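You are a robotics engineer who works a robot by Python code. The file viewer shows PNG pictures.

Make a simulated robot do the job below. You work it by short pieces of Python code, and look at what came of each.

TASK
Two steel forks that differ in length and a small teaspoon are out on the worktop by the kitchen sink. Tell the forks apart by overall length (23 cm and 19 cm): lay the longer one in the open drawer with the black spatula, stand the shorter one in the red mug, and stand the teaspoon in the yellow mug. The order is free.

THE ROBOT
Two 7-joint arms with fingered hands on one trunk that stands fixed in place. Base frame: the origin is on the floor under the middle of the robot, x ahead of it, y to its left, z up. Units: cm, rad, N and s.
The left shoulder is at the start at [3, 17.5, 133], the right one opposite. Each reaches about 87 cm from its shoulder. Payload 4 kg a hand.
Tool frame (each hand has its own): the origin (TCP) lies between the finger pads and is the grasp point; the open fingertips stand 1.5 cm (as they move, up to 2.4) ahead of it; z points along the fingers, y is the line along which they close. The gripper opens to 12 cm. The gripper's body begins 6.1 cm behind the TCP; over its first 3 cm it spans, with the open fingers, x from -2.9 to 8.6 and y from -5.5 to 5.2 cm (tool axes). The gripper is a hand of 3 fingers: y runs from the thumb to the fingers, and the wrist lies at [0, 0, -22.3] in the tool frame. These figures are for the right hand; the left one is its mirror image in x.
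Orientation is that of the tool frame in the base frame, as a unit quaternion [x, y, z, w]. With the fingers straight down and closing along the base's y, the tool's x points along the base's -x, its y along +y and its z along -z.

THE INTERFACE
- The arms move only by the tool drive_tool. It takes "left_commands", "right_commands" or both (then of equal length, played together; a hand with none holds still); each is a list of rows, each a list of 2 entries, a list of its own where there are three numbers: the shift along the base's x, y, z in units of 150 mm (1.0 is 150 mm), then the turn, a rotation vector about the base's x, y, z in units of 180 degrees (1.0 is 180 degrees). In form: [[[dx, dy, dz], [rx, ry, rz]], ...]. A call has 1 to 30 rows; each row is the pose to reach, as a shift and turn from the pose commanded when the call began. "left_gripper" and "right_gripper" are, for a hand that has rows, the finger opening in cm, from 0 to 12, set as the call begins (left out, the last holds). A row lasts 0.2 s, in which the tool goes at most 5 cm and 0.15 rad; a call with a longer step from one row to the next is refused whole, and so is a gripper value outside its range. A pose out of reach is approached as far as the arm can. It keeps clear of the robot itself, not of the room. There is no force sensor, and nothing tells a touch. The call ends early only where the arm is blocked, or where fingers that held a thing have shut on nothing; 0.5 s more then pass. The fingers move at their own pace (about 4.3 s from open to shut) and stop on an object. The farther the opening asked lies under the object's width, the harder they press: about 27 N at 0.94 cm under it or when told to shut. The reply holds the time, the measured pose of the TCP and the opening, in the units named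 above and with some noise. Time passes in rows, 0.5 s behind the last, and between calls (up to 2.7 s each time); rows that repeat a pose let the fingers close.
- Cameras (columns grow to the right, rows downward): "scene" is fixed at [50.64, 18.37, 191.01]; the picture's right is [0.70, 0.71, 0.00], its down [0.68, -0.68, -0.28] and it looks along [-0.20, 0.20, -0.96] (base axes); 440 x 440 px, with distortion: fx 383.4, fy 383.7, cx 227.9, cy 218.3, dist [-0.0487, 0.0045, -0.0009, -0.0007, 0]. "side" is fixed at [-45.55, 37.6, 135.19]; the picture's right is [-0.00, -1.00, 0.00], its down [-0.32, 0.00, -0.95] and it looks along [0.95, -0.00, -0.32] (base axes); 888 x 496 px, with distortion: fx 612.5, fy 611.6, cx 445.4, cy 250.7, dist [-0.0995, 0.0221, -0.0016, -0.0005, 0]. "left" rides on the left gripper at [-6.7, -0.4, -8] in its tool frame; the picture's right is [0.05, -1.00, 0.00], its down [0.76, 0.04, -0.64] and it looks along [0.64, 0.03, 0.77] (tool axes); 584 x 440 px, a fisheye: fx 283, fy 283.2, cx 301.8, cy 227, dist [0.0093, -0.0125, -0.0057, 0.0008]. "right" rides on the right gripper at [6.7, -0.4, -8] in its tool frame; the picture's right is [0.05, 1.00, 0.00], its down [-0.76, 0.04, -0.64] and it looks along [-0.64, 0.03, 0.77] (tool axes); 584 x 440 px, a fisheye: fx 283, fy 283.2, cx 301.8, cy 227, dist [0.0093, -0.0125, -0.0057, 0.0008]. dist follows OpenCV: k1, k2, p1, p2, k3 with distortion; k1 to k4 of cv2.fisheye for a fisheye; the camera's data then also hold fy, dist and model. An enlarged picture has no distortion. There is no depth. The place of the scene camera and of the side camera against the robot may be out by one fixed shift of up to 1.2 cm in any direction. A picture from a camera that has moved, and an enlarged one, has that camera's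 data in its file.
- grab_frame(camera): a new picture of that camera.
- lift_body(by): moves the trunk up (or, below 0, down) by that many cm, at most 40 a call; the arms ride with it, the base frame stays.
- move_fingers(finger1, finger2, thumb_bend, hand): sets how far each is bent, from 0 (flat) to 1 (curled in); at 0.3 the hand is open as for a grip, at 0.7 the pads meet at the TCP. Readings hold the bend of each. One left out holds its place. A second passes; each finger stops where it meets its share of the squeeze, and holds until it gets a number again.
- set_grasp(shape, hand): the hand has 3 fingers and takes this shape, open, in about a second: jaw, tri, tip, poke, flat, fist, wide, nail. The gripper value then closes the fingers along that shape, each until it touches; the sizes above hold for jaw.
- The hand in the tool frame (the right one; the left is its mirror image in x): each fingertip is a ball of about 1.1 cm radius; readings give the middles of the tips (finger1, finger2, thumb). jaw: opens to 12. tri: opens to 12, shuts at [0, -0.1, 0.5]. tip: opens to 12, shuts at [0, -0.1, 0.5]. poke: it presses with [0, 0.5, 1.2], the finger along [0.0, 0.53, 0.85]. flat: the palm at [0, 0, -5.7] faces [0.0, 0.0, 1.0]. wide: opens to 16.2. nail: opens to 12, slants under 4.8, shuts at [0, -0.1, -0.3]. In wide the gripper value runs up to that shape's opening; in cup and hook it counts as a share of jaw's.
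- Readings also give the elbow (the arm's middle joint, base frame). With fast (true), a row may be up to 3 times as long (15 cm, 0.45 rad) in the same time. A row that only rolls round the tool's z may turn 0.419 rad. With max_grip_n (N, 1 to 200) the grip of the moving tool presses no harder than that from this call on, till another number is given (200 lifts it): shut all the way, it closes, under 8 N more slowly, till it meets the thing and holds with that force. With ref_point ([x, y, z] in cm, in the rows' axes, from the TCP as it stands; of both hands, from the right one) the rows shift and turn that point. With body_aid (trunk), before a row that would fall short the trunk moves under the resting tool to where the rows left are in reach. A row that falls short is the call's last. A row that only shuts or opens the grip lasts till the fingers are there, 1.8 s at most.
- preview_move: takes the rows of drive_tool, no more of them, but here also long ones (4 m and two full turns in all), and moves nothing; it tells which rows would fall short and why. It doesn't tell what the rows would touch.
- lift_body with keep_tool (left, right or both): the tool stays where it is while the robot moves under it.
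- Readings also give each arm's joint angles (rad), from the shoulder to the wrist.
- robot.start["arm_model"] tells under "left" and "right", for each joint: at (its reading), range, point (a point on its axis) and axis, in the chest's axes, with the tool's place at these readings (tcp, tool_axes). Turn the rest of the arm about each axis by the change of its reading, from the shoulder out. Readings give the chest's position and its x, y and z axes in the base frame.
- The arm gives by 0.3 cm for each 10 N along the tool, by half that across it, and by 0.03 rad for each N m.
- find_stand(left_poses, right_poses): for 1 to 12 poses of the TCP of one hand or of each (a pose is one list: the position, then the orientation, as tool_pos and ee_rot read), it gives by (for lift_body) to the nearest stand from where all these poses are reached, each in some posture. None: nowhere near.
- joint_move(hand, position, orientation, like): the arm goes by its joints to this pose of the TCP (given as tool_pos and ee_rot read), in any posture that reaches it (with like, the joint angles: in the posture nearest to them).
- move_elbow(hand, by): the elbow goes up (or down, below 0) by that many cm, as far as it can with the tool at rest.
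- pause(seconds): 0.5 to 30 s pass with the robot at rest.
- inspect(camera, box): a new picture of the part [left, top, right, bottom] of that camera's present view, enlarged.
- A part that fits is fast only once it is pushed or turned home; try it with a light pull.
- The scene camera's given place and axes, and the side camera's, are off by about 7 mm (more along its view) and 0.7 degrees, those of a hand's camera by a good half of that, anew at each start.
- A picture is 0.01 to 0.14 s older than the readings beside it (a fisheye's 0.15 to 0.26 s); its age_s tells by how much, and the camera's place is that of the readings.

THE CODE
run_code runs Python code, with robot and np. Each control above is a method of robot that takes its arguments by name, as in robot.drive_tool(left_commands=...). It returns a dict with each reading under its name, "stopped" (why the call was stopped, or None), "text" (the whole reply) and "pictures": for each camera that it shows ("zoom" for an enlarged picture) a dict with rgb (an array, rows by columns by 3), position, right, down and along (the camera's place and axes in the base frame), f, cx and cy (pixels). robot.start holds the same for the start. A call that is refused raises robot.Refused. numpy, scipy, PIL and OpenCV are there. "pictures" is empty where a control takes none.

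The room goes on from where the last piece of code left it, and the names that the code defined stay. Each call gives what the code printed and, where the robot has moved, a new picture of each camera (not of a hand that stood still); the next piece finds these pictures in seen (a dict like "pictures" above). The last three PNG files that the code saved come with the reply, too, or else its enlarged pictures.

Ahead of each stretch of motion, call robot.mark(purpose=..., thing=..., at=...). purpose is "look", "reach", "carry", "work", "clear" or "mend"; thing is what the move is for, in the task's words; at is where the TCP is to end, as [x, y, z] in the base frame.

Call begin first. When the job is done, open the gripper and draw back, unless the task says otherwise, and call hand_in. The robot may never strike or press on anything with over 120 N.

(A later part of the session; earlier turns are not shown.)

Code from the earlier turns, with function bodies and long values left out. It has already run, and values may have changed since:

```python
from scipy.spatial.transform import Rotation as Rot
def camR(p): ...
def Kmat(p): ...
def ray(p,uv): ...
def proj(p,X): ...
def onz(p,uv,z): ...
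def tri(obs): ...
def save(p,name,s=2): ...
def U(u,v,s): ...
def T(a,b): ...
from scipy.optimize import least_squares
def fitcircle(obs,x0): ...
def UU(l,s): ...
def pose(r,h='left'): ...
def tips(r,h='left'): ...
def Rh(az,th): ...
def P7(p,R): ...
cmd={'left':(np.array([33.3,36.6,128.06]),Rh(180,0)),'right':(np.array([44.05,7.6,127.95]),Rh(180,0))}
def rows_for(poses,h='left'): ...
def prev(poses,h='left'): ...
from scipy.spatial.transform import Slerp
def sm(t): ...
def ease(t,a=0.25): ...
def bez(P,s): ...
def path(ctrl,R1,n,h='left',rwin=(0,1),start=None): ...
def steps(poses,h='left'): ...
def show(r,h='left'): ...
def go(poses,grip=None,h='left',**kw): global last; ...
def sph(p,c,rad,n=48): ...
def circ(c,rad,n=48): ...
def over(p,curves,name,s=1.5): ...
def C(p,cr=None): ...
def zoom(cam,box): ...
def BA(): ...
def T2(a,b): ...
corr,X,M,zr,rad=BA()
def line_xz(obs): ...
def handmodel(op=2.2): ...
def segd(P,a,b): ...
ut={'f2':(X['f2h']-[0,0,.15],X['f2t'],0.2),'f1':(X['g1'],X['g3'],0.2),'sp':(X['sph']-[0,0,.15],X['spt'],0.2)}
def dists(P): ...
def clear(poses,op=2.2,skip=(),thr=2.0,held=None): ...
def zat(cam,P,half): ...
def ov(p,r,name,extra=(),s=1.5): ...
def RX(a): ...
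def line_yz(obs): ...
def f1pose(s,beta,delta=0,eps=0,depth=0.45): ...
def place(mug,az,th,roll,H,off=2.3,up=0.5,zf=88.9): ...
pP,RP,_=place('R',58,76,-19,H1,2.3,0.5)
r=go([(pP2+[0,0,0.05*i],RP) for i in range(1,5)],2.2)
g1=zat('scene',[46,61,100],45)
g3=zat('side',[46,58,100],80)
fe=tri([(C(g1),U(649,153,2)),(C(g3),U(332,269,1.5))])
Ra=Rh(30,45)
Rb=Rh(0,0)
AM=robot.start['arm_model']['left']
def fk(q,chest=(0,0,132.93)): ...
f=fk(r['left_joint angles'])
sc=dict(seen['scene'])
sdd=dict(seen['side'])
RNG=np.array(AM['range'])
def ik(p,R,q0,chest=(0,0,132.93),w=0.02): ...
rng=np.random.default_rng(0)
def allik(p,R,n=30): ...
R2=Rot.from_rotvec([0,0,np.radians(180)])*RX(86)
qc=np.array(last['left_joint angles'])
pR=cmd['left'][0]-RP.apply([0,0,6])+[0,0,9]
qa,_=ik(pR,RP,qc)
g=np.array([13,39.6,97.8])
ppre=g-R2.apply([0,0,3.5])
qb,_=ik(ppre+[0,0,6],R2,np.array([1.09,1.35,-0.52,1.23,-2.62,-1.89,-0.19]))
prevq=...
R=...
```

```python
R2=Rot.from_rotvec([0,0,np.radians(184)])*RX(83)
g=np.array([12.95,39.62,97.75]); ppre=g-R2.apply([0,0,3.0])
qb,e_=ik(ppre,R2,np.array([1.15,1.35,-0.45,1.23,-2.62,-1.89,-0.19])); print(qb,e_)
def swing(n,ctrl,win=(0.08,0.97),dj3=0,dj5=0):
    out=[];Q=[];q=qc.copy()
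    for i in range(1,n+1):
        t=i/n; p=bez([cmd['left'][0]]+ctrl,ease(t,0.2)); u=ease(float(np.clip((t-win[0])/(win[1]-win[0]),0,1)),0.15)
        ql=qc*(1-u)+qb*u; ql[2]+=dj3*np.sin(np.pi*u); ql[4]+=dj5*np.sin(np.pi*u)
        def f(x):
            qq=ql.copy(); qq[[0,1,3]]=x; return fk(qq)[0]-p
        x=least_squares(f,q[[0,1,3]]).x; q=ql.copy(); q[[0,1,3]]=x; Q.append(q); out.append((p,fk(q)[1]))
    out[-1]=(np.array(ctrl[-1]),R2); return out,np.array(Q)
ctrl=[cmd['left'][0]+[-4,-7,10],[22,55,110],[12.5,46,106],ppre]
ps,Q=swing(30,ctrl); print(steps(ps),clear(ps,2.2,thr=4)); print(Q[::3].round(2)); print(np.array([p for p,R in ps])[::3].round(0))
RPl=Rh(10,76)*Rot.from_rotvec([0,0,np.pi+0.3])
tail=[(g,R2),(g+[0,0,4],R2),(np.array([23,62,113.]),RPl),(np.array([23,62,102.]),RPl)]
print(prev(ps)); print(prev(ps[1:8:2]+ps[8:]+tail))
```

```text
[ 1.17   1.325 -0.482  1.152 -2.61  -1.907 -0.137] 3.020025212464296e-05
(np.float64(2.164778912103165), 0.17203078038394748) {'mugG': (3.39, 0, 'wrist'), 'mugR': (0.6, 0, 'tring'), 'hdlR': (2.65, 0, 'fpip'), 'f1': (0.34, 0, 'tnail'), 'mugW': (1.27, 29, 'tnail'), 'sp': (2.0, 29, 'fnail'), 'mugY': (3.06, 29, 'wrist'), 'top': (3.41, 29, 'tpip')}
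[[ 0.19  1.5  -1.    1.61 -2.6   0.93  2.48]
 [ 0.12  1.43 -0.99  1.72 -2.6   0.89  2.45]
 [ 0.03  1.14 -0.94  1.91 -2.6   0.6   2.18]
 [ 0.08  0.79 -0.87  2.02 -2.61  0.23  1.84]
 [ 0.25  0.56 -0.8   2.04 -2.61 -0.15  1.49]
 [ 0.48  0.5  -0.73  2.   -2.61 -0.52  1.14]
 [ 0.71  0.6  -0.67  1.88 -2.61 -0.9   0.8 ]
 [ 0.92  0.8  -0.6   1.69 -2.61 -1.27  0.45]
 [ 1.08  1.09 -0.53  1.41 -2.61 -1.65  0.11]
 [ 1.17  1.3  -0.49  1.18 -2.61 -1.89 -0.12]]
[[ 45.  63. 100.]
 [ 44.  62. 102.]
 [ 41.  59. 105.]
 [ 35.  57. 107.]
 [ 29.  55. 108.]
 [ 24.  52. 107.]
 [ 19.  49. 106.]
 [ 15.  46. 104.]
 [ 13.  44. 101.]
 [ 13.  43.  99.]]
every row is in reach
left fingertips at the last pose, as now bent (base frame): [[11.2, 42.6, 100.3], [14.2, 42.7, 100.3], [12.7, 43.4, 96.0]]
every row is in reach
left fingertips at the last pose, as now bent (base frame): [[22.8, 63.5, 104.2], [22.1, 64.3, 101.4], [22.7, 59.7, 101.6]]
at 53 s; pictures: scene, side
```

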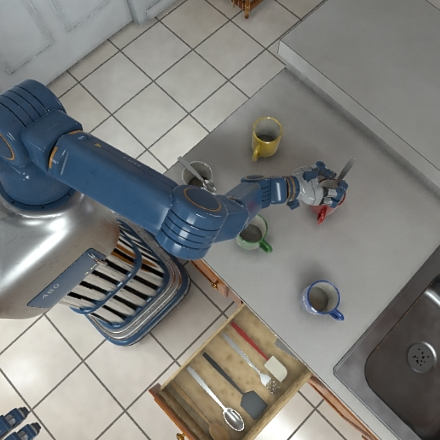

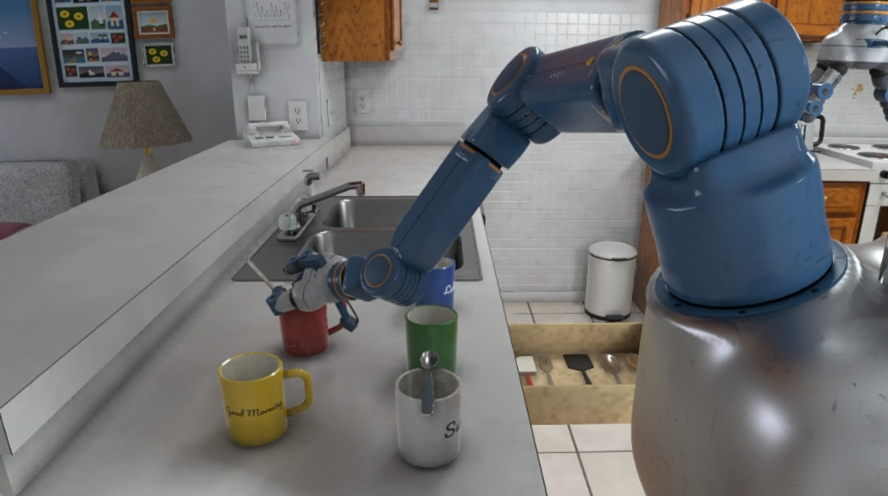

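```python
def resample(dense,n,wp=1/25.,a=0.12):
    q=[cmd['left']]+dense
    L=np.concatenate([[0],np.cumsum([np.hypot(np.linalg.norm(b[0]-c[0])*wp,(b[1]*c[1].inv()).magnitude())+1e-9 for c,b in zip(q[:-1],q[1:])])])
    sl=Slerp(L,Rot.concatenate([x[1] for x in q])); Pp=np.array([x[0] for x in q]); out=[]
    for i in range(1,n+1):
        s=min(ease(i/n,a)*L[-1],L[-1]); out.append((np.array([np.interp(s,L,Pp[:,k]) for k in range(3)]),sl(s)))
    return out
ppre=g-R2.apply([0,0,3.5])+[-0.2,0,0]
ctrl=[cmd['left'][0]+[-4,-7,11],[22,55,111],[12.3,46.5,107],ppre]
dn,Q=swing(90,ctrl,win=(0.1,0.97)); ps=resample(dn,30); print(steps(ps),clear(ps,2.2,thr=4))
t=prev(ps); print(t); t2=prev(ps[1:8:2]+ps[8:]+tail); print(t2)
if t.startswith('every row') and t2.startswith('every row') and steps(ps)[1]<0.1495:
    robot.mark(purpose='reach',thing='teaspoon',at=g.round(2).tolist())
    r=go(ps); rp=r
    g1=zat('scene',[15,42,98],36); g2=zoom('left',[150,80,500,400]); g3=zat('side',[13,43,97],60)
    ln=np.array([X['sph'],X['spt']]); ov(g1,r,'a.png',[ln],2); ov(g2,r,'b.png',[ln,circ([*M['W'],zr],rad)],2); ov(g3,r,'c.png',[ln])
```

```text
(np.float64(2.2349964923881456), 0.139382796290887) {'mugG': (3.51, 0, 'wrist'), 'mugR': (0.72, 0, 'tring'), 'hdlR': (2.76, 0, 'fpip'), 'f1': (0.43, 0, 'tnail'), 'mugW': (1.7, 29, 'tnail'), 'sp': (2.44, 29, 'fnail'), 'mugY': (3.38, 29, 'wrist'), 'top': (3.47, 29, 'tpip')}
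every row is in reach
left fingertips at the last pose, as now bent (base frame): [[11.0, 43.1, 100.4], [14.0, 43.2, 100.4], [12.4, 43.9, 96.1]]
every row is in reach
left fingertips at the last pose, as now bent (base frame): [[22.8, 63.5, 104.2], [22.1, 64.3, 101.4], [22.7, 59.7, 101.6]]
stopped: None t 59.4
  left_tool_pos [12.56, 43.13, 98.25]
  left_ee_rot [0.748, 0.023, 0.024, 0.663]
  left_gripper_width 2.26
  left_bend [0.74, 0.73, 0.57]
  left_fingertips [[-1.54, 2.04, -0.39], [1.52, 2.09, -0.31], [-0.01, -2.27, -0.54]]
  left_joint angles [1.255, 1.297, -0.33, 1.131, -2.719, -1.883, -0.058]
  left_elbow [11.7, 49.21, 127.34]
  chest [0.06, -0.0, 132.91]
  tips [[11.0, 43.17, 100.31], [14.06, 43.29, 100.37], [12.51, 43.94, 96.06]]
at 59 s; pictures: scene, left, side, a.png, b.png, c.png
```

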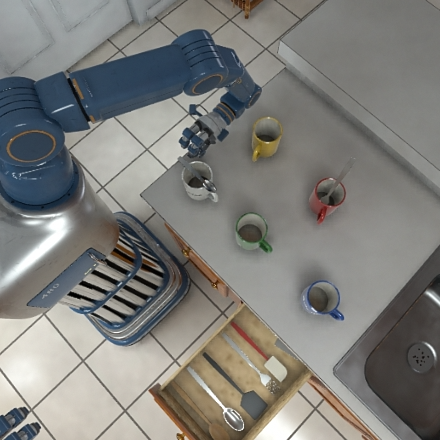

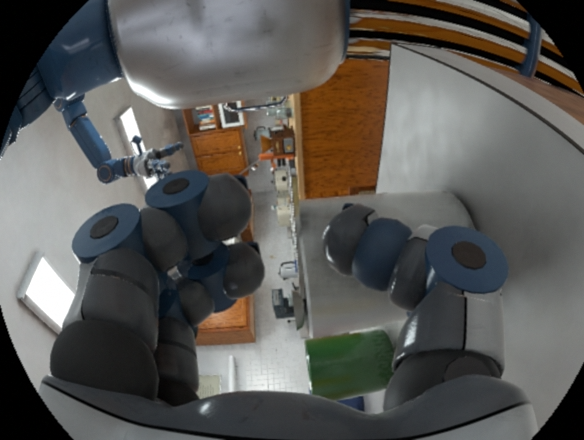

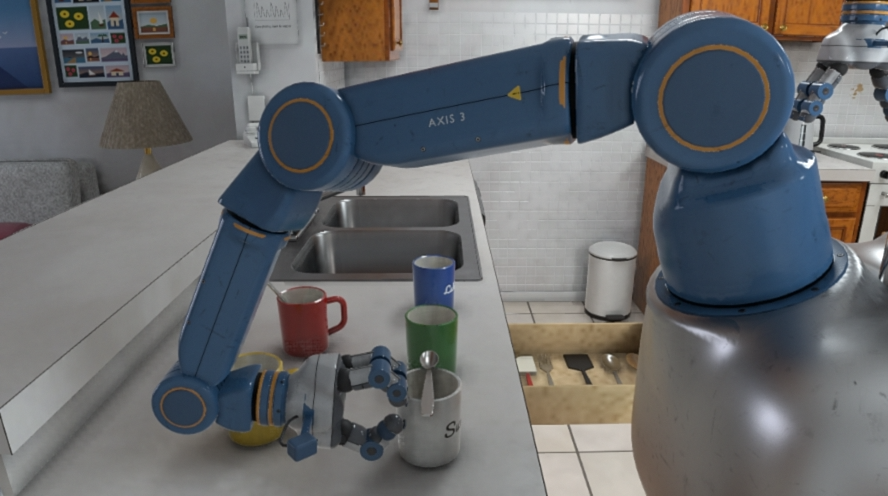

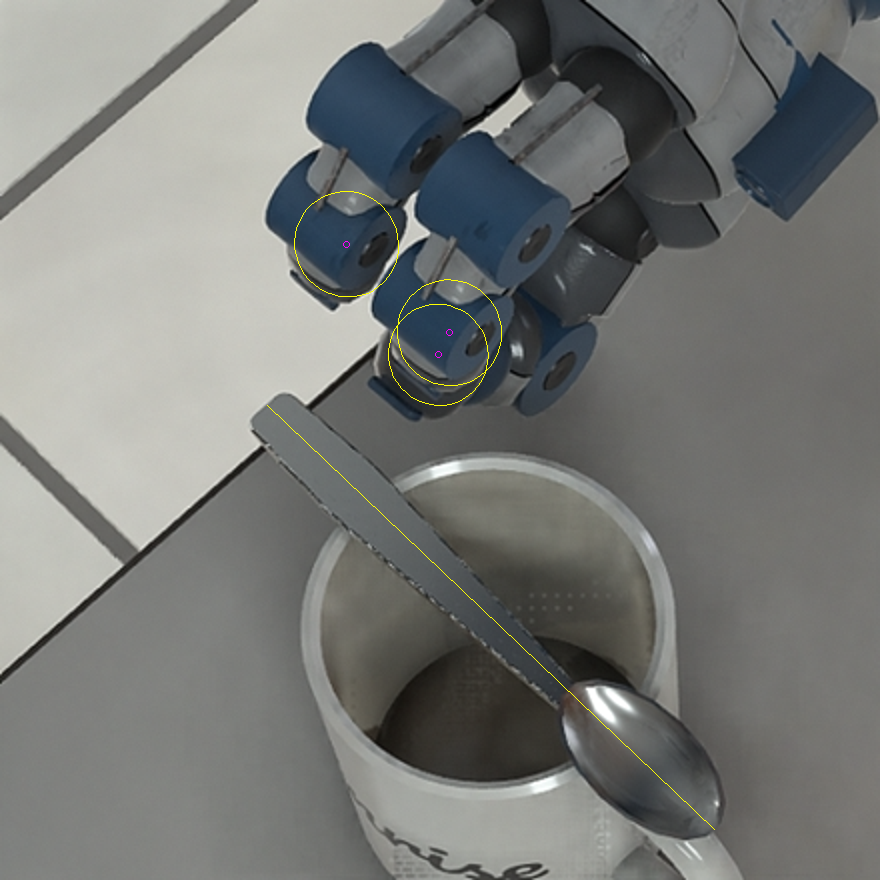

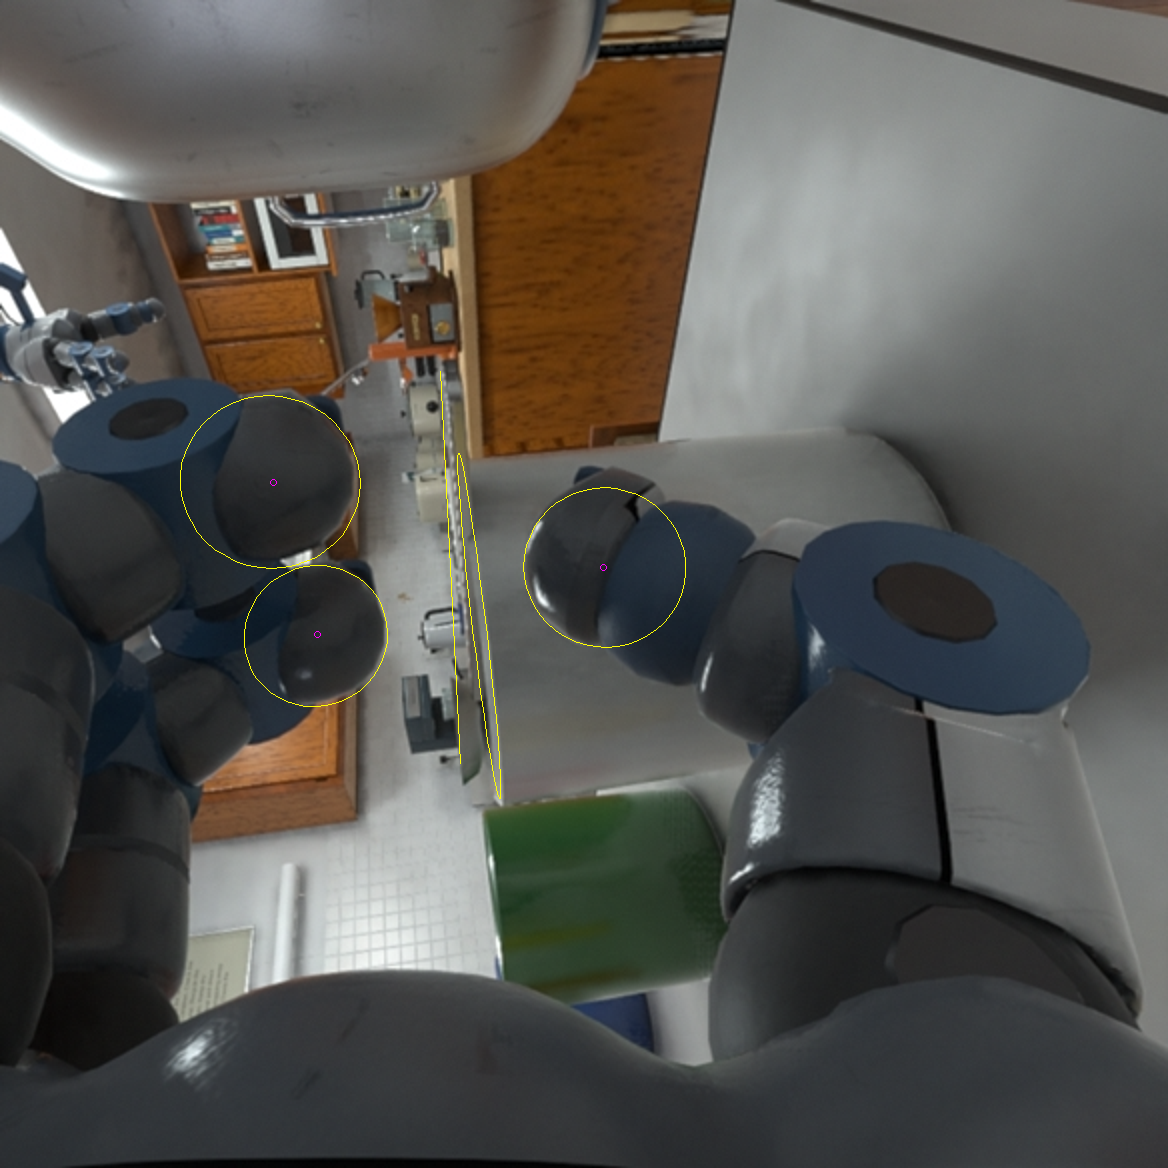

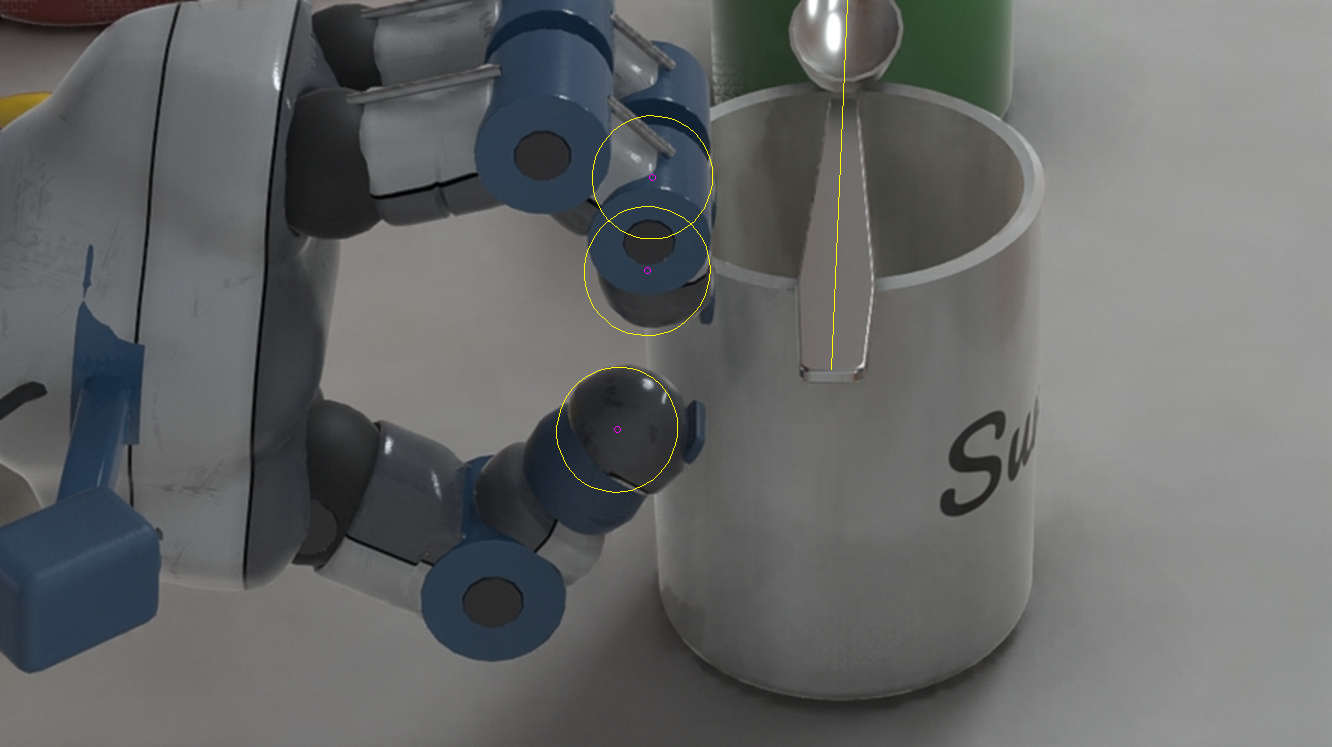

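```python
g=np.array([12.98,39.68,97.65])
ps=path([g],R2,5); print(prev(ps))
r=go(ps); rp=r
g1=zat('scene',[14,41,98],22); g2=zoom('left',[190,130,410,330]); g3=zat('side',[13,41,97],50)
ov(g1,r,'a.png',[ln],2); ov(g2,r,'b.png',[X['sph']],2); ov(g3,r,'c.png',[ln])
```

```text
every row is in reach
left fingertips at the last pose, as now bent (base frame): [[11.5, 39.7, 99.9], [14.5, 39.8, 99.9], [12.9, 40.4, 95.5]]
stopped: None t 60.7
  left_tool_pos [13.05, 39.71, 97.7]
  left_ee_rot [0.748, 0.024, 0.024, 0.663]
  left_gripper_width 2.26
  left_bend [0.74, 0.73, 0.57]
  left_fingertips [[-1.54, 2.04, -0.39], [1.52, 2.09, -0.31], [-0.01, -2.27, -0.54]]
  left_joint angles [1.215, 1.267, -0.33, 1.286, -2.705, -1.77, -0.089]
  left_elbow [13.32, 49.17, 128.53]
  chest [0.06, -0.0, 132.91]
  tips [[11.5, 39.75, 99.77], [14.55, 39.87, 99.82], [12.99, 40.52, 95.51]]
at 61 s; pictures: scene, left, side, a.png, b.png, c.png
```

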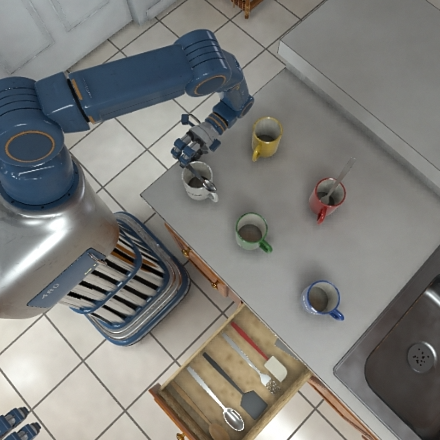

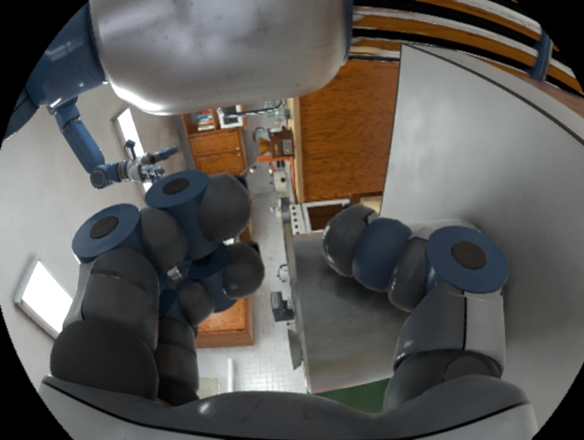

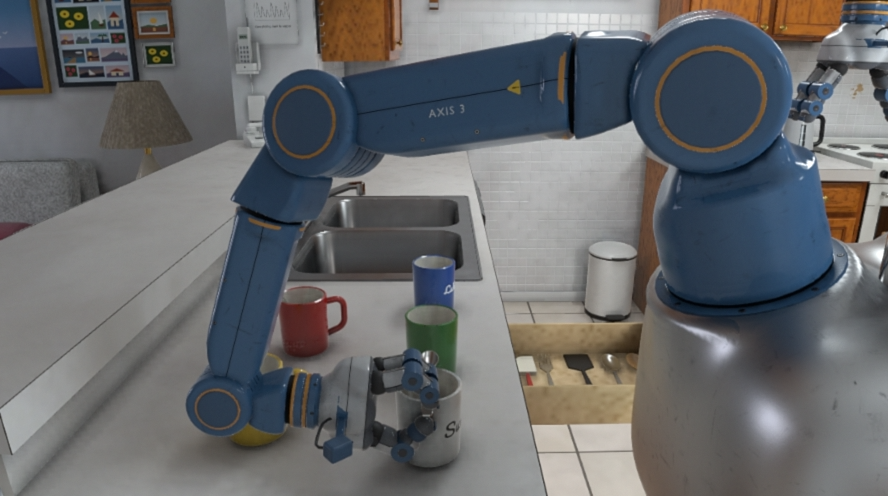

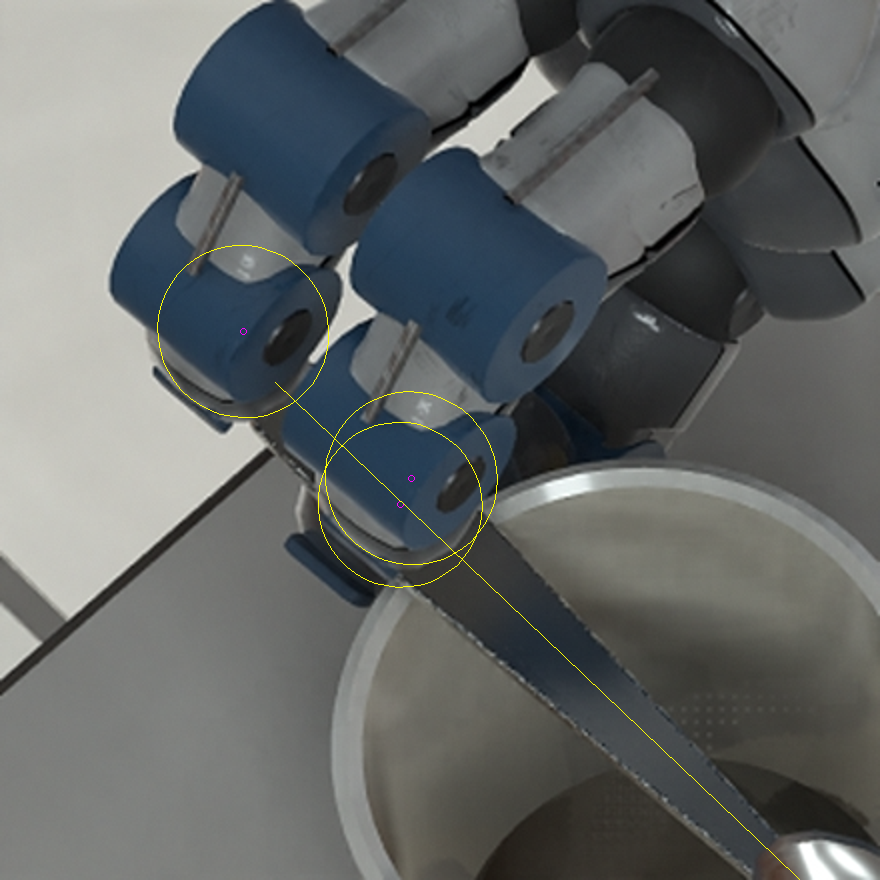

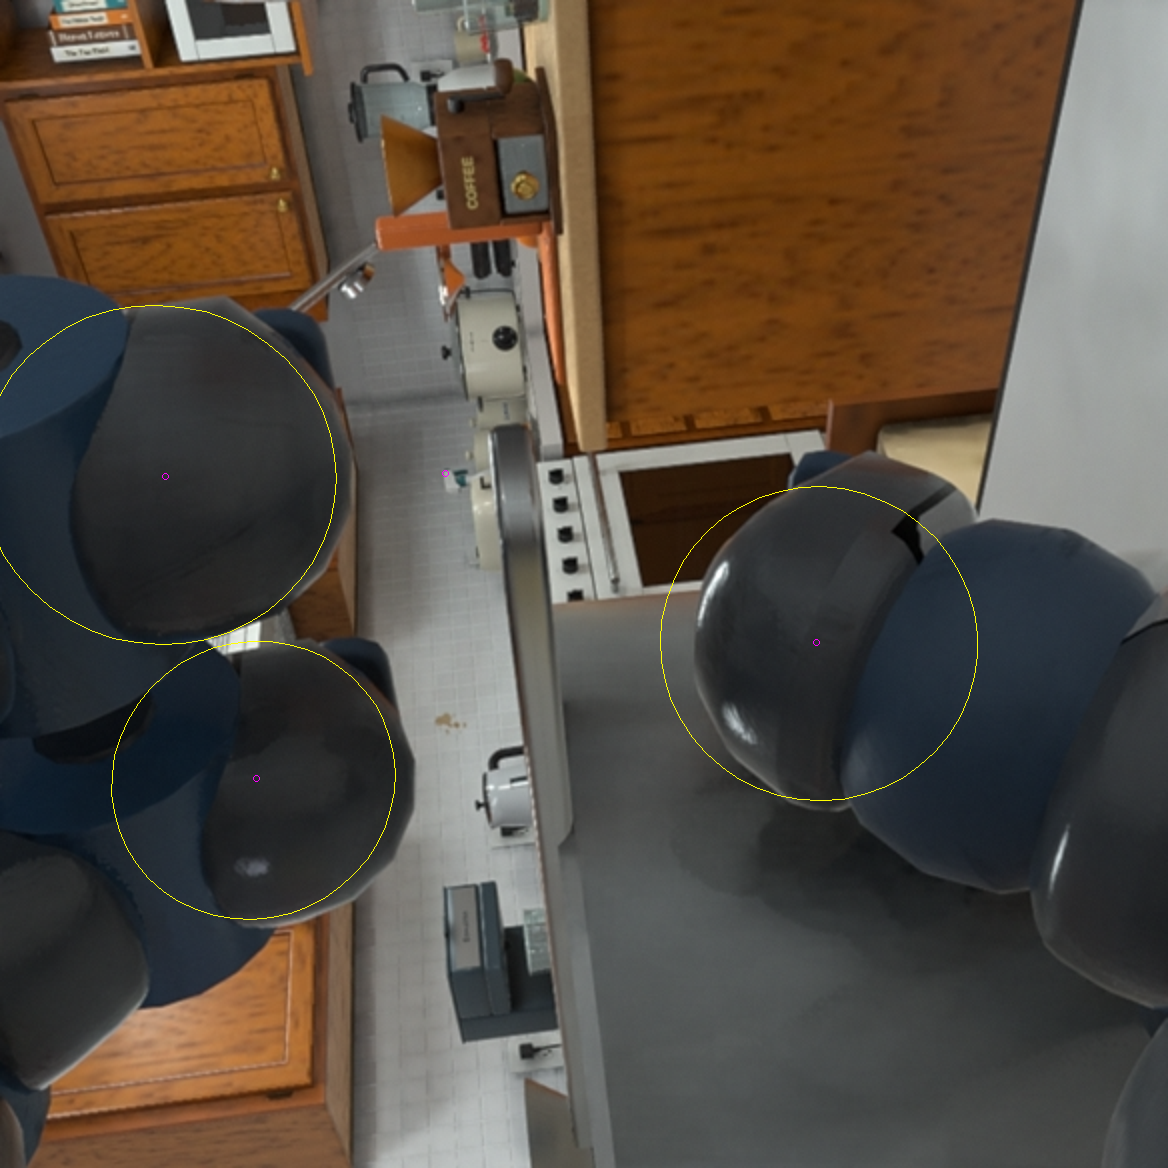

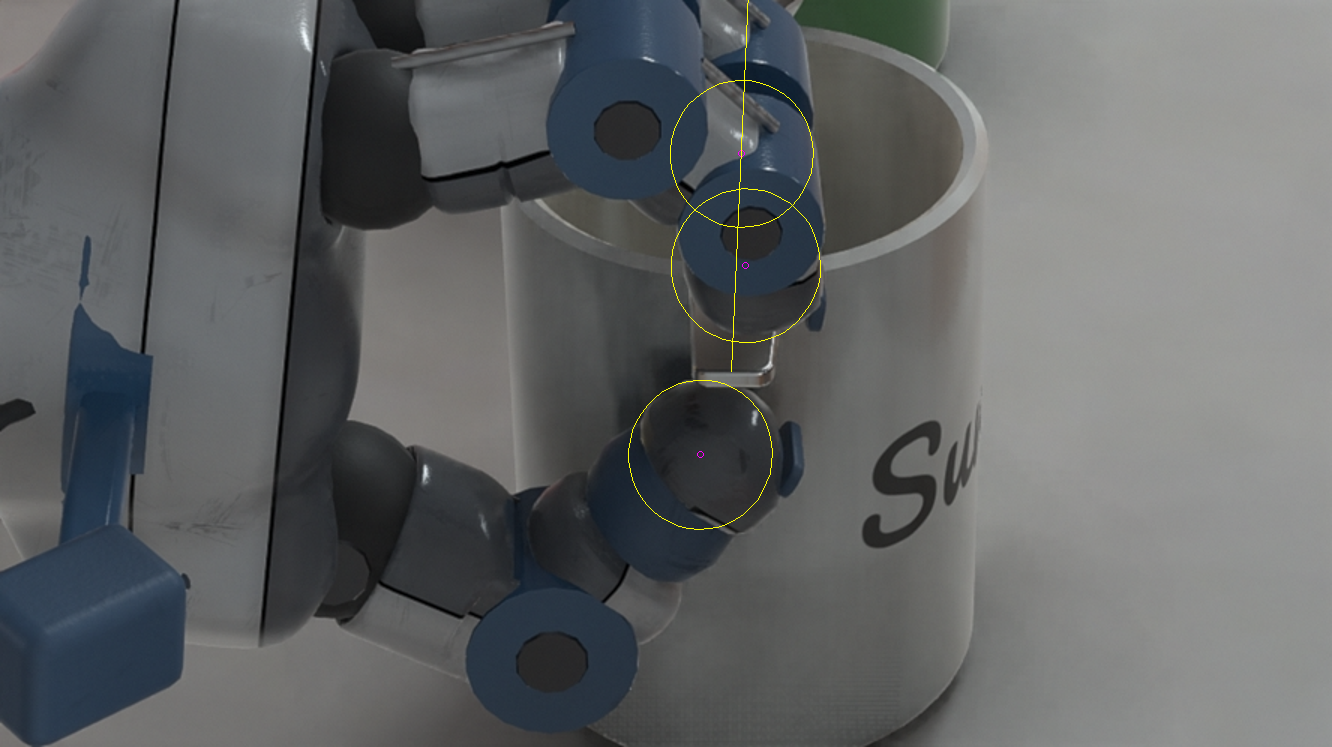

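```python
g=np.array([13.18,39.68,97.65])
r=go([(g,R2)]*6,0,max_grip_n=9); rg9=r
g1=zat('scene',[17,41,98],36); g2=zoom('left',[190,130,440,400]); g3=zat('side',[15,41,98],55)
ov(g1,r,'a.png',[ln],2); ov(g2,r,'b.png',[X['sph']],2); ov(g3,r,'c.png',[ln])
```

```text
stopped: None t 62.4
  left_tool_pos [13.19, 39.68, 97.8]
  left_ee_rot [0.748, 0.024, 0.024, 0.663]
  left_gripper_width 0.06
  left_bend [0.78, 0.77, 0.65]
  left_fingertips [[-1.47, 0.94, -0.14], [1.49, 1.1, 0.01], [0.04, -1.25, -0.5]]
  left_joint angles [1.213, 1.267, -0.328, 1.285, -2.704, -1.772, -0.086]
  left_elbow [13.4, 49.11, 128.86]
  chest [0.05, -0.04, 132.91]
  tips [[11.72, 39.61, 98.74], [14.68, 39.64, 98.9], [13.19, 40.33, 96.62]]
at 62 s; pictures: scene, left, side, a.png, b.png, c.png
```

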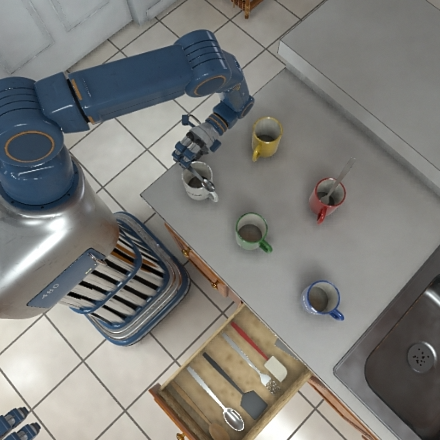

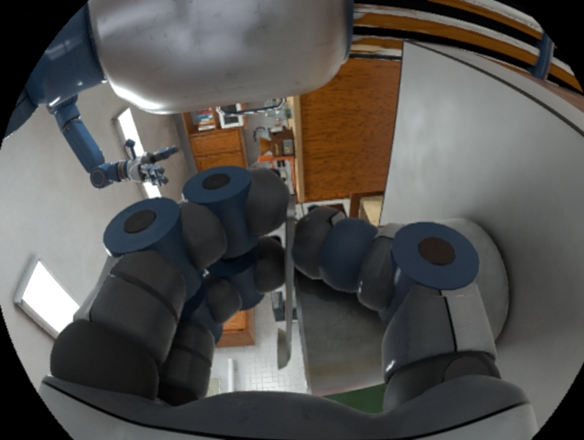

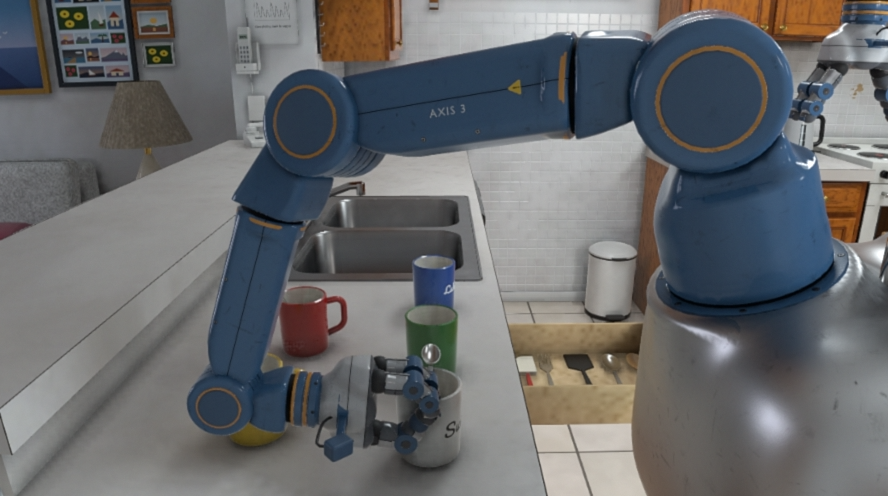

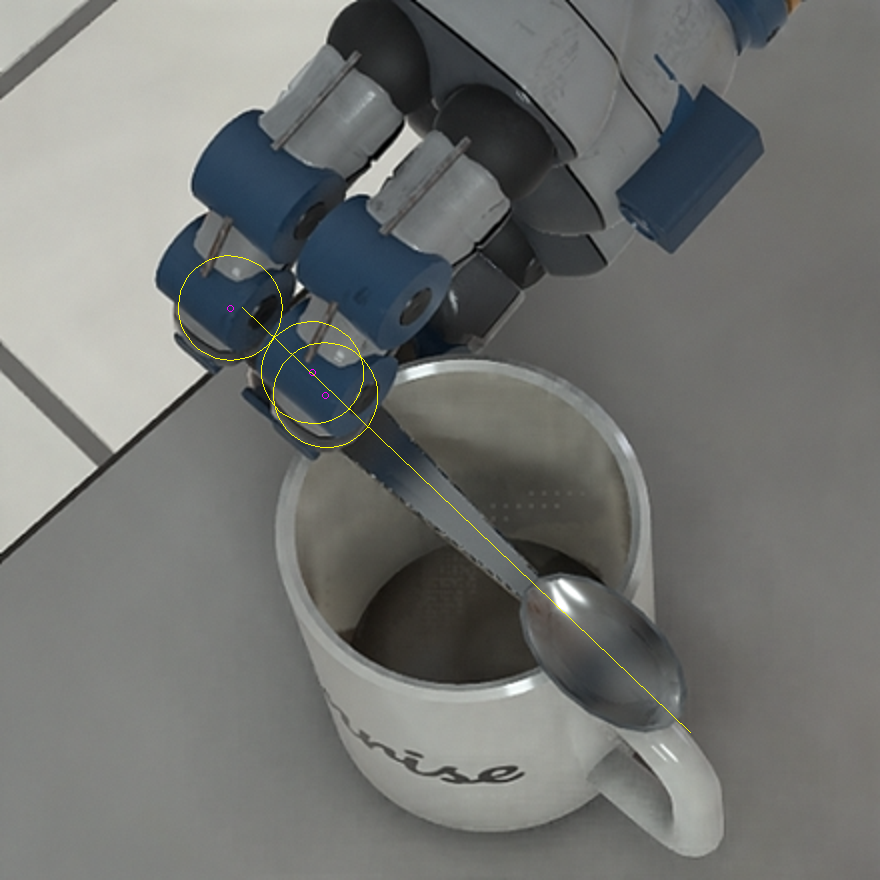

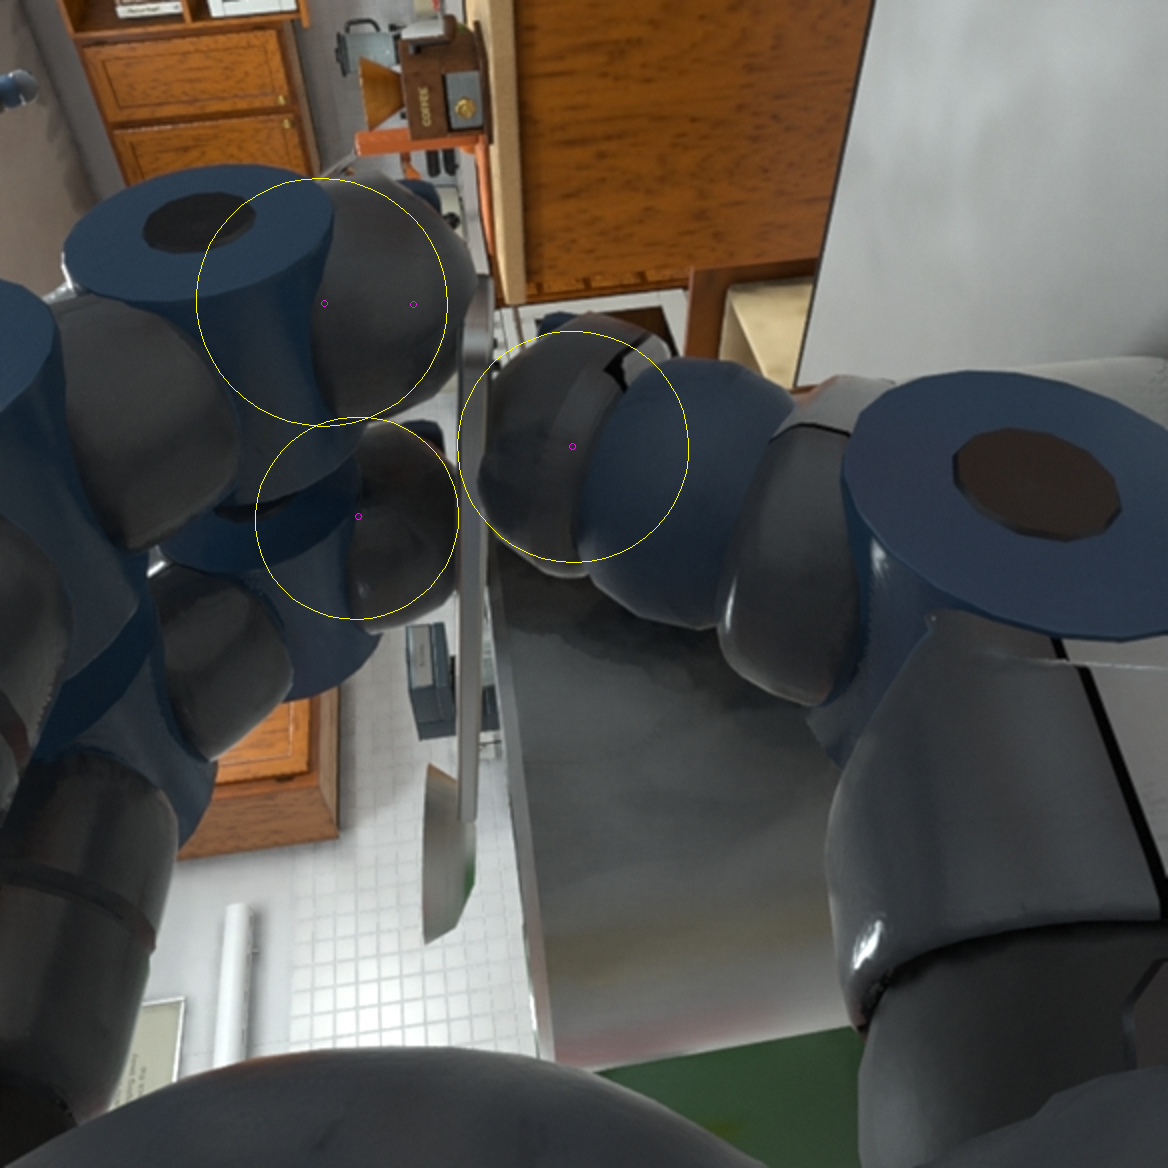

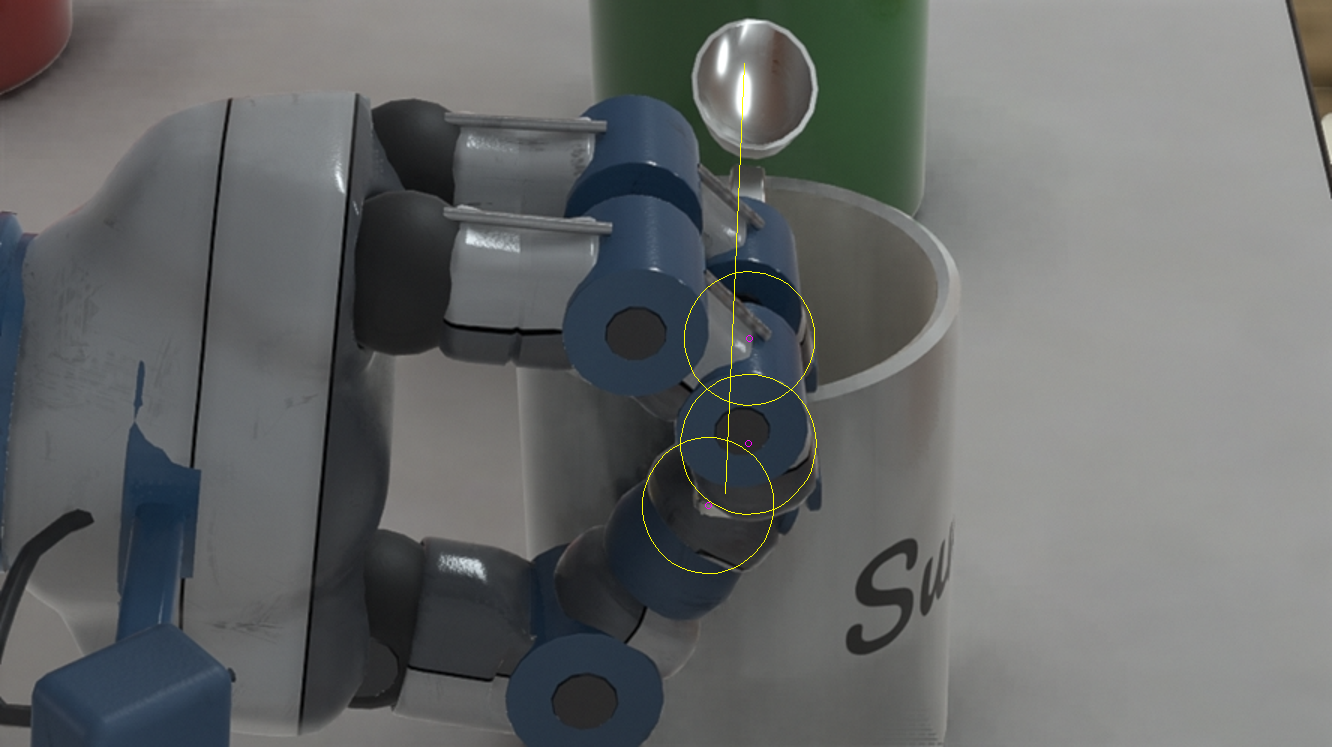

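```python
ut.pop('sp',None)
tt=tri([(C(g1),U(672,727,2)),(C(g3),U(754,20,1.5))]); print(tt)
p_,R_=pose(rg9); HS=[R_.inv().apply(np.array(q)-p_) for q in ([11.55,39.95,97.65],tt[0]-[0,0,0.2])]; print(HS)
pP,RP,ln_=place('Y',5,74,199,HS,2.2,0.3); print(pP,ln_,clear([(pP,RP)],0,thr=3),clear([(pP,RP)],2.2,thr=3))
pA=np.array([*M['Y'],zr+2.2])-RP.apply(HS[1]); print(pA)
ps=path([g+[-0.9,0.2,4],[15,45,113],[22,56,114],pA],RP,21,rwin=(0.14,0.97)); print(steps(ps),clear(ps[3:],0,thr=3,held=HS),clear(ps[:3],0,thr=2.5,held=HS)); t=prev(ps+[(pP,RP)]); print(t)
print(np.array([p+R.apply(HS[1]) for p,R in ps])[::2].round(1))
if t.startswith('every row') and steps(ps)[1]<0.149 and min(v[0] for v in clear(ps[3:],0,thr=9,held=HS).values())>0.1:
    robot.mark(purpose='carry',thing='teaspoon',at=pP.round(2).tolist())
    r=go(ps); rg10=r
    g1=zat('scene',[23,62,102],45); g2=zoom('left',[170,130,430,420]); g3=zat('side',[23,62,104],110)
    ex=[pose(r)[0]+pose(r)[1].apply(HS),circ([*M['Y'],zr],rad)]
    ov(g1,r,'a.png',ex,2); ov(g2,r,'b.png',ex,1.5); ov(g3,r,'c.png',ex)
```

```text
(array([25.352, 39.639, 99.412]), array([0.106, 0.106]))
[array([-1.619, -0.188, -0.36 ]), array([12.137,  1.456,  0.695])]
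[24.262 59.46  99.967] 27.89946192469788 {'mugY': (0.77, 0, 'fnail'), 'hdlY': (1.91, 0, 'tring')} {'mugY': (1.17, 0, 'ttip'), 'hdlY': (1.68, 0, 'ttip')}
[ 25.257  57.498 110.588]
(np.float64(2.223230809415037), 0.16262557443549763) {'mugW': (0.4, 0, 'tring')} {'mugW': (0.01, 0, 'held'), 'hdlW': (1.92, 0, 'held'), 'mugY': (2.38, 0, 'wrist')}
every row is in reach
left fingertips at the last pose, as now bent (base frame): [[24.6, 59.8, 101.7], [23.8, 60.9, 99.0], [23.8, 58.3, 99.8]]
[[ 25.3  39.7  99.1]
 [ 25.2  39.8 100. ]
 [ 25.3  41.2 101.7]
 [ 25.8  45.  103.5]
 [ 25.8  50.  104.3]
 [ 25.5  54.8 104.5]
 [ 24.9  58.9 104. ]
 [ 24.   61.8 102.8]
 [ 23.   62.8 101.2]
 [ 22.4  62.7 100.2]
 [ 22.4  62.6  99.8]]
at 62 s; pictures: scene, side
```

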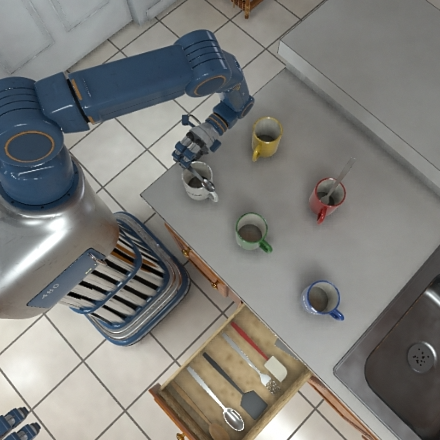

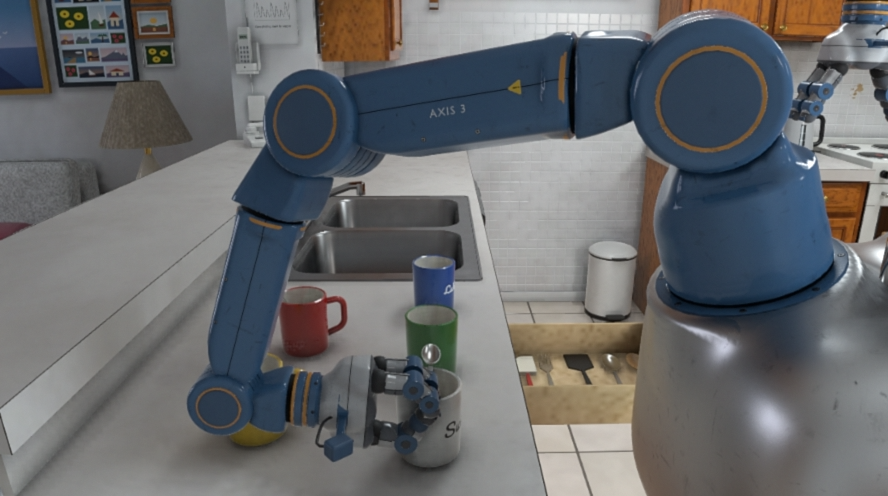

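```python
pP,RP,ln_=place('Y',3,72,196,HS,2.2,0.3); print(pP,ln_,clear([(pP,RP)],0,thr=3),clear([(pP,RP)],2.2,thr=3))
pA=np.array([*M['Y'],zr+2.2])-RP.apply(HS[1]); print(pA)
ps=path([g+[-0.9,0.2,4],[15,45,113],[22,56,114],pA],RP,23,rwin=(0.13,0.98)); print(steps(ps),clear(ps[3:],0,thr=3,held=HS)); t=prev(ps+[(pP,RP)]); print(t)
if t.startswith('every row') and steps(ps)[1]<0.149 and min(v[0] for v in clear(ps[3:],0,thr=9,held=HS).values())>0.05:
    robot.mark(purpose='carry',thing='teaspoon',at=pP.round(2).tolist())
    r=go(ps); rg10=r
    g1=zat('scene',[23,62,102],45); g2=zoom('left',[170,130,430,420]); g3=zat('side',[23,62,104],110)
    ex=[pose(r)[0]+pose(r)[1].apply(HS),circ([*M['Y'],zr],rad)]
    ov(g1,r,'a.png',ex,2); ov(g2,r,'b.png',ex,1.5); ov(g3,r,'c.png',ex)
```

```text
[ 24.346  59.88  100.129] 26.15705363299972 {'mugY': (1.01, 0, 'fnail'), 'hdlY': (2.15, 0, 'tring')} {'mugY': (1.18, 0, 'ttip'), 'hdlY': (1.95, 0, 'ttip')}
[ 25.502  58.008 110.75 ]
(np.float64(2.046635206297524), 0.146636539509404) {'mugW': (0.35, 0, 'ttip')}
every row is in reach
left fingertips at the last pose, as now bent (base frame): [[24.7, 60.3, 101.9], [23.9, 61.3, 99.1], [23.8, 58.7, 100.1]]
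stopped: None t 67.4
  left_tool_pos [25.44, 57.93, 110.72]
  left_ee_rot [0.092, 0.804, 0.098, 0.579]
  left_gripper_width 0.07
  left_bend [0.78, 0.78, 0.65]
  left_fingertips [[-1.47, 0.94, -0.14], [1.47, 0.88, -0.15], [0.04, -1.18, -0.63]]
  left_joint angles [1.489, 0.672, -0.061, 1.937, -1.529, -1.267, 1.485]
  left_elbow [4.69, 47.66, 147.51]
  chest [0.09, 0.06, 132.98]
  tips [[25.8, 58.44, 112.35], [24.87, 59.15, 109.66], [24.79, 56.77, 110.57]]
at 67 s; pictures: scene, left, side, a.png, b.png, c.png
```

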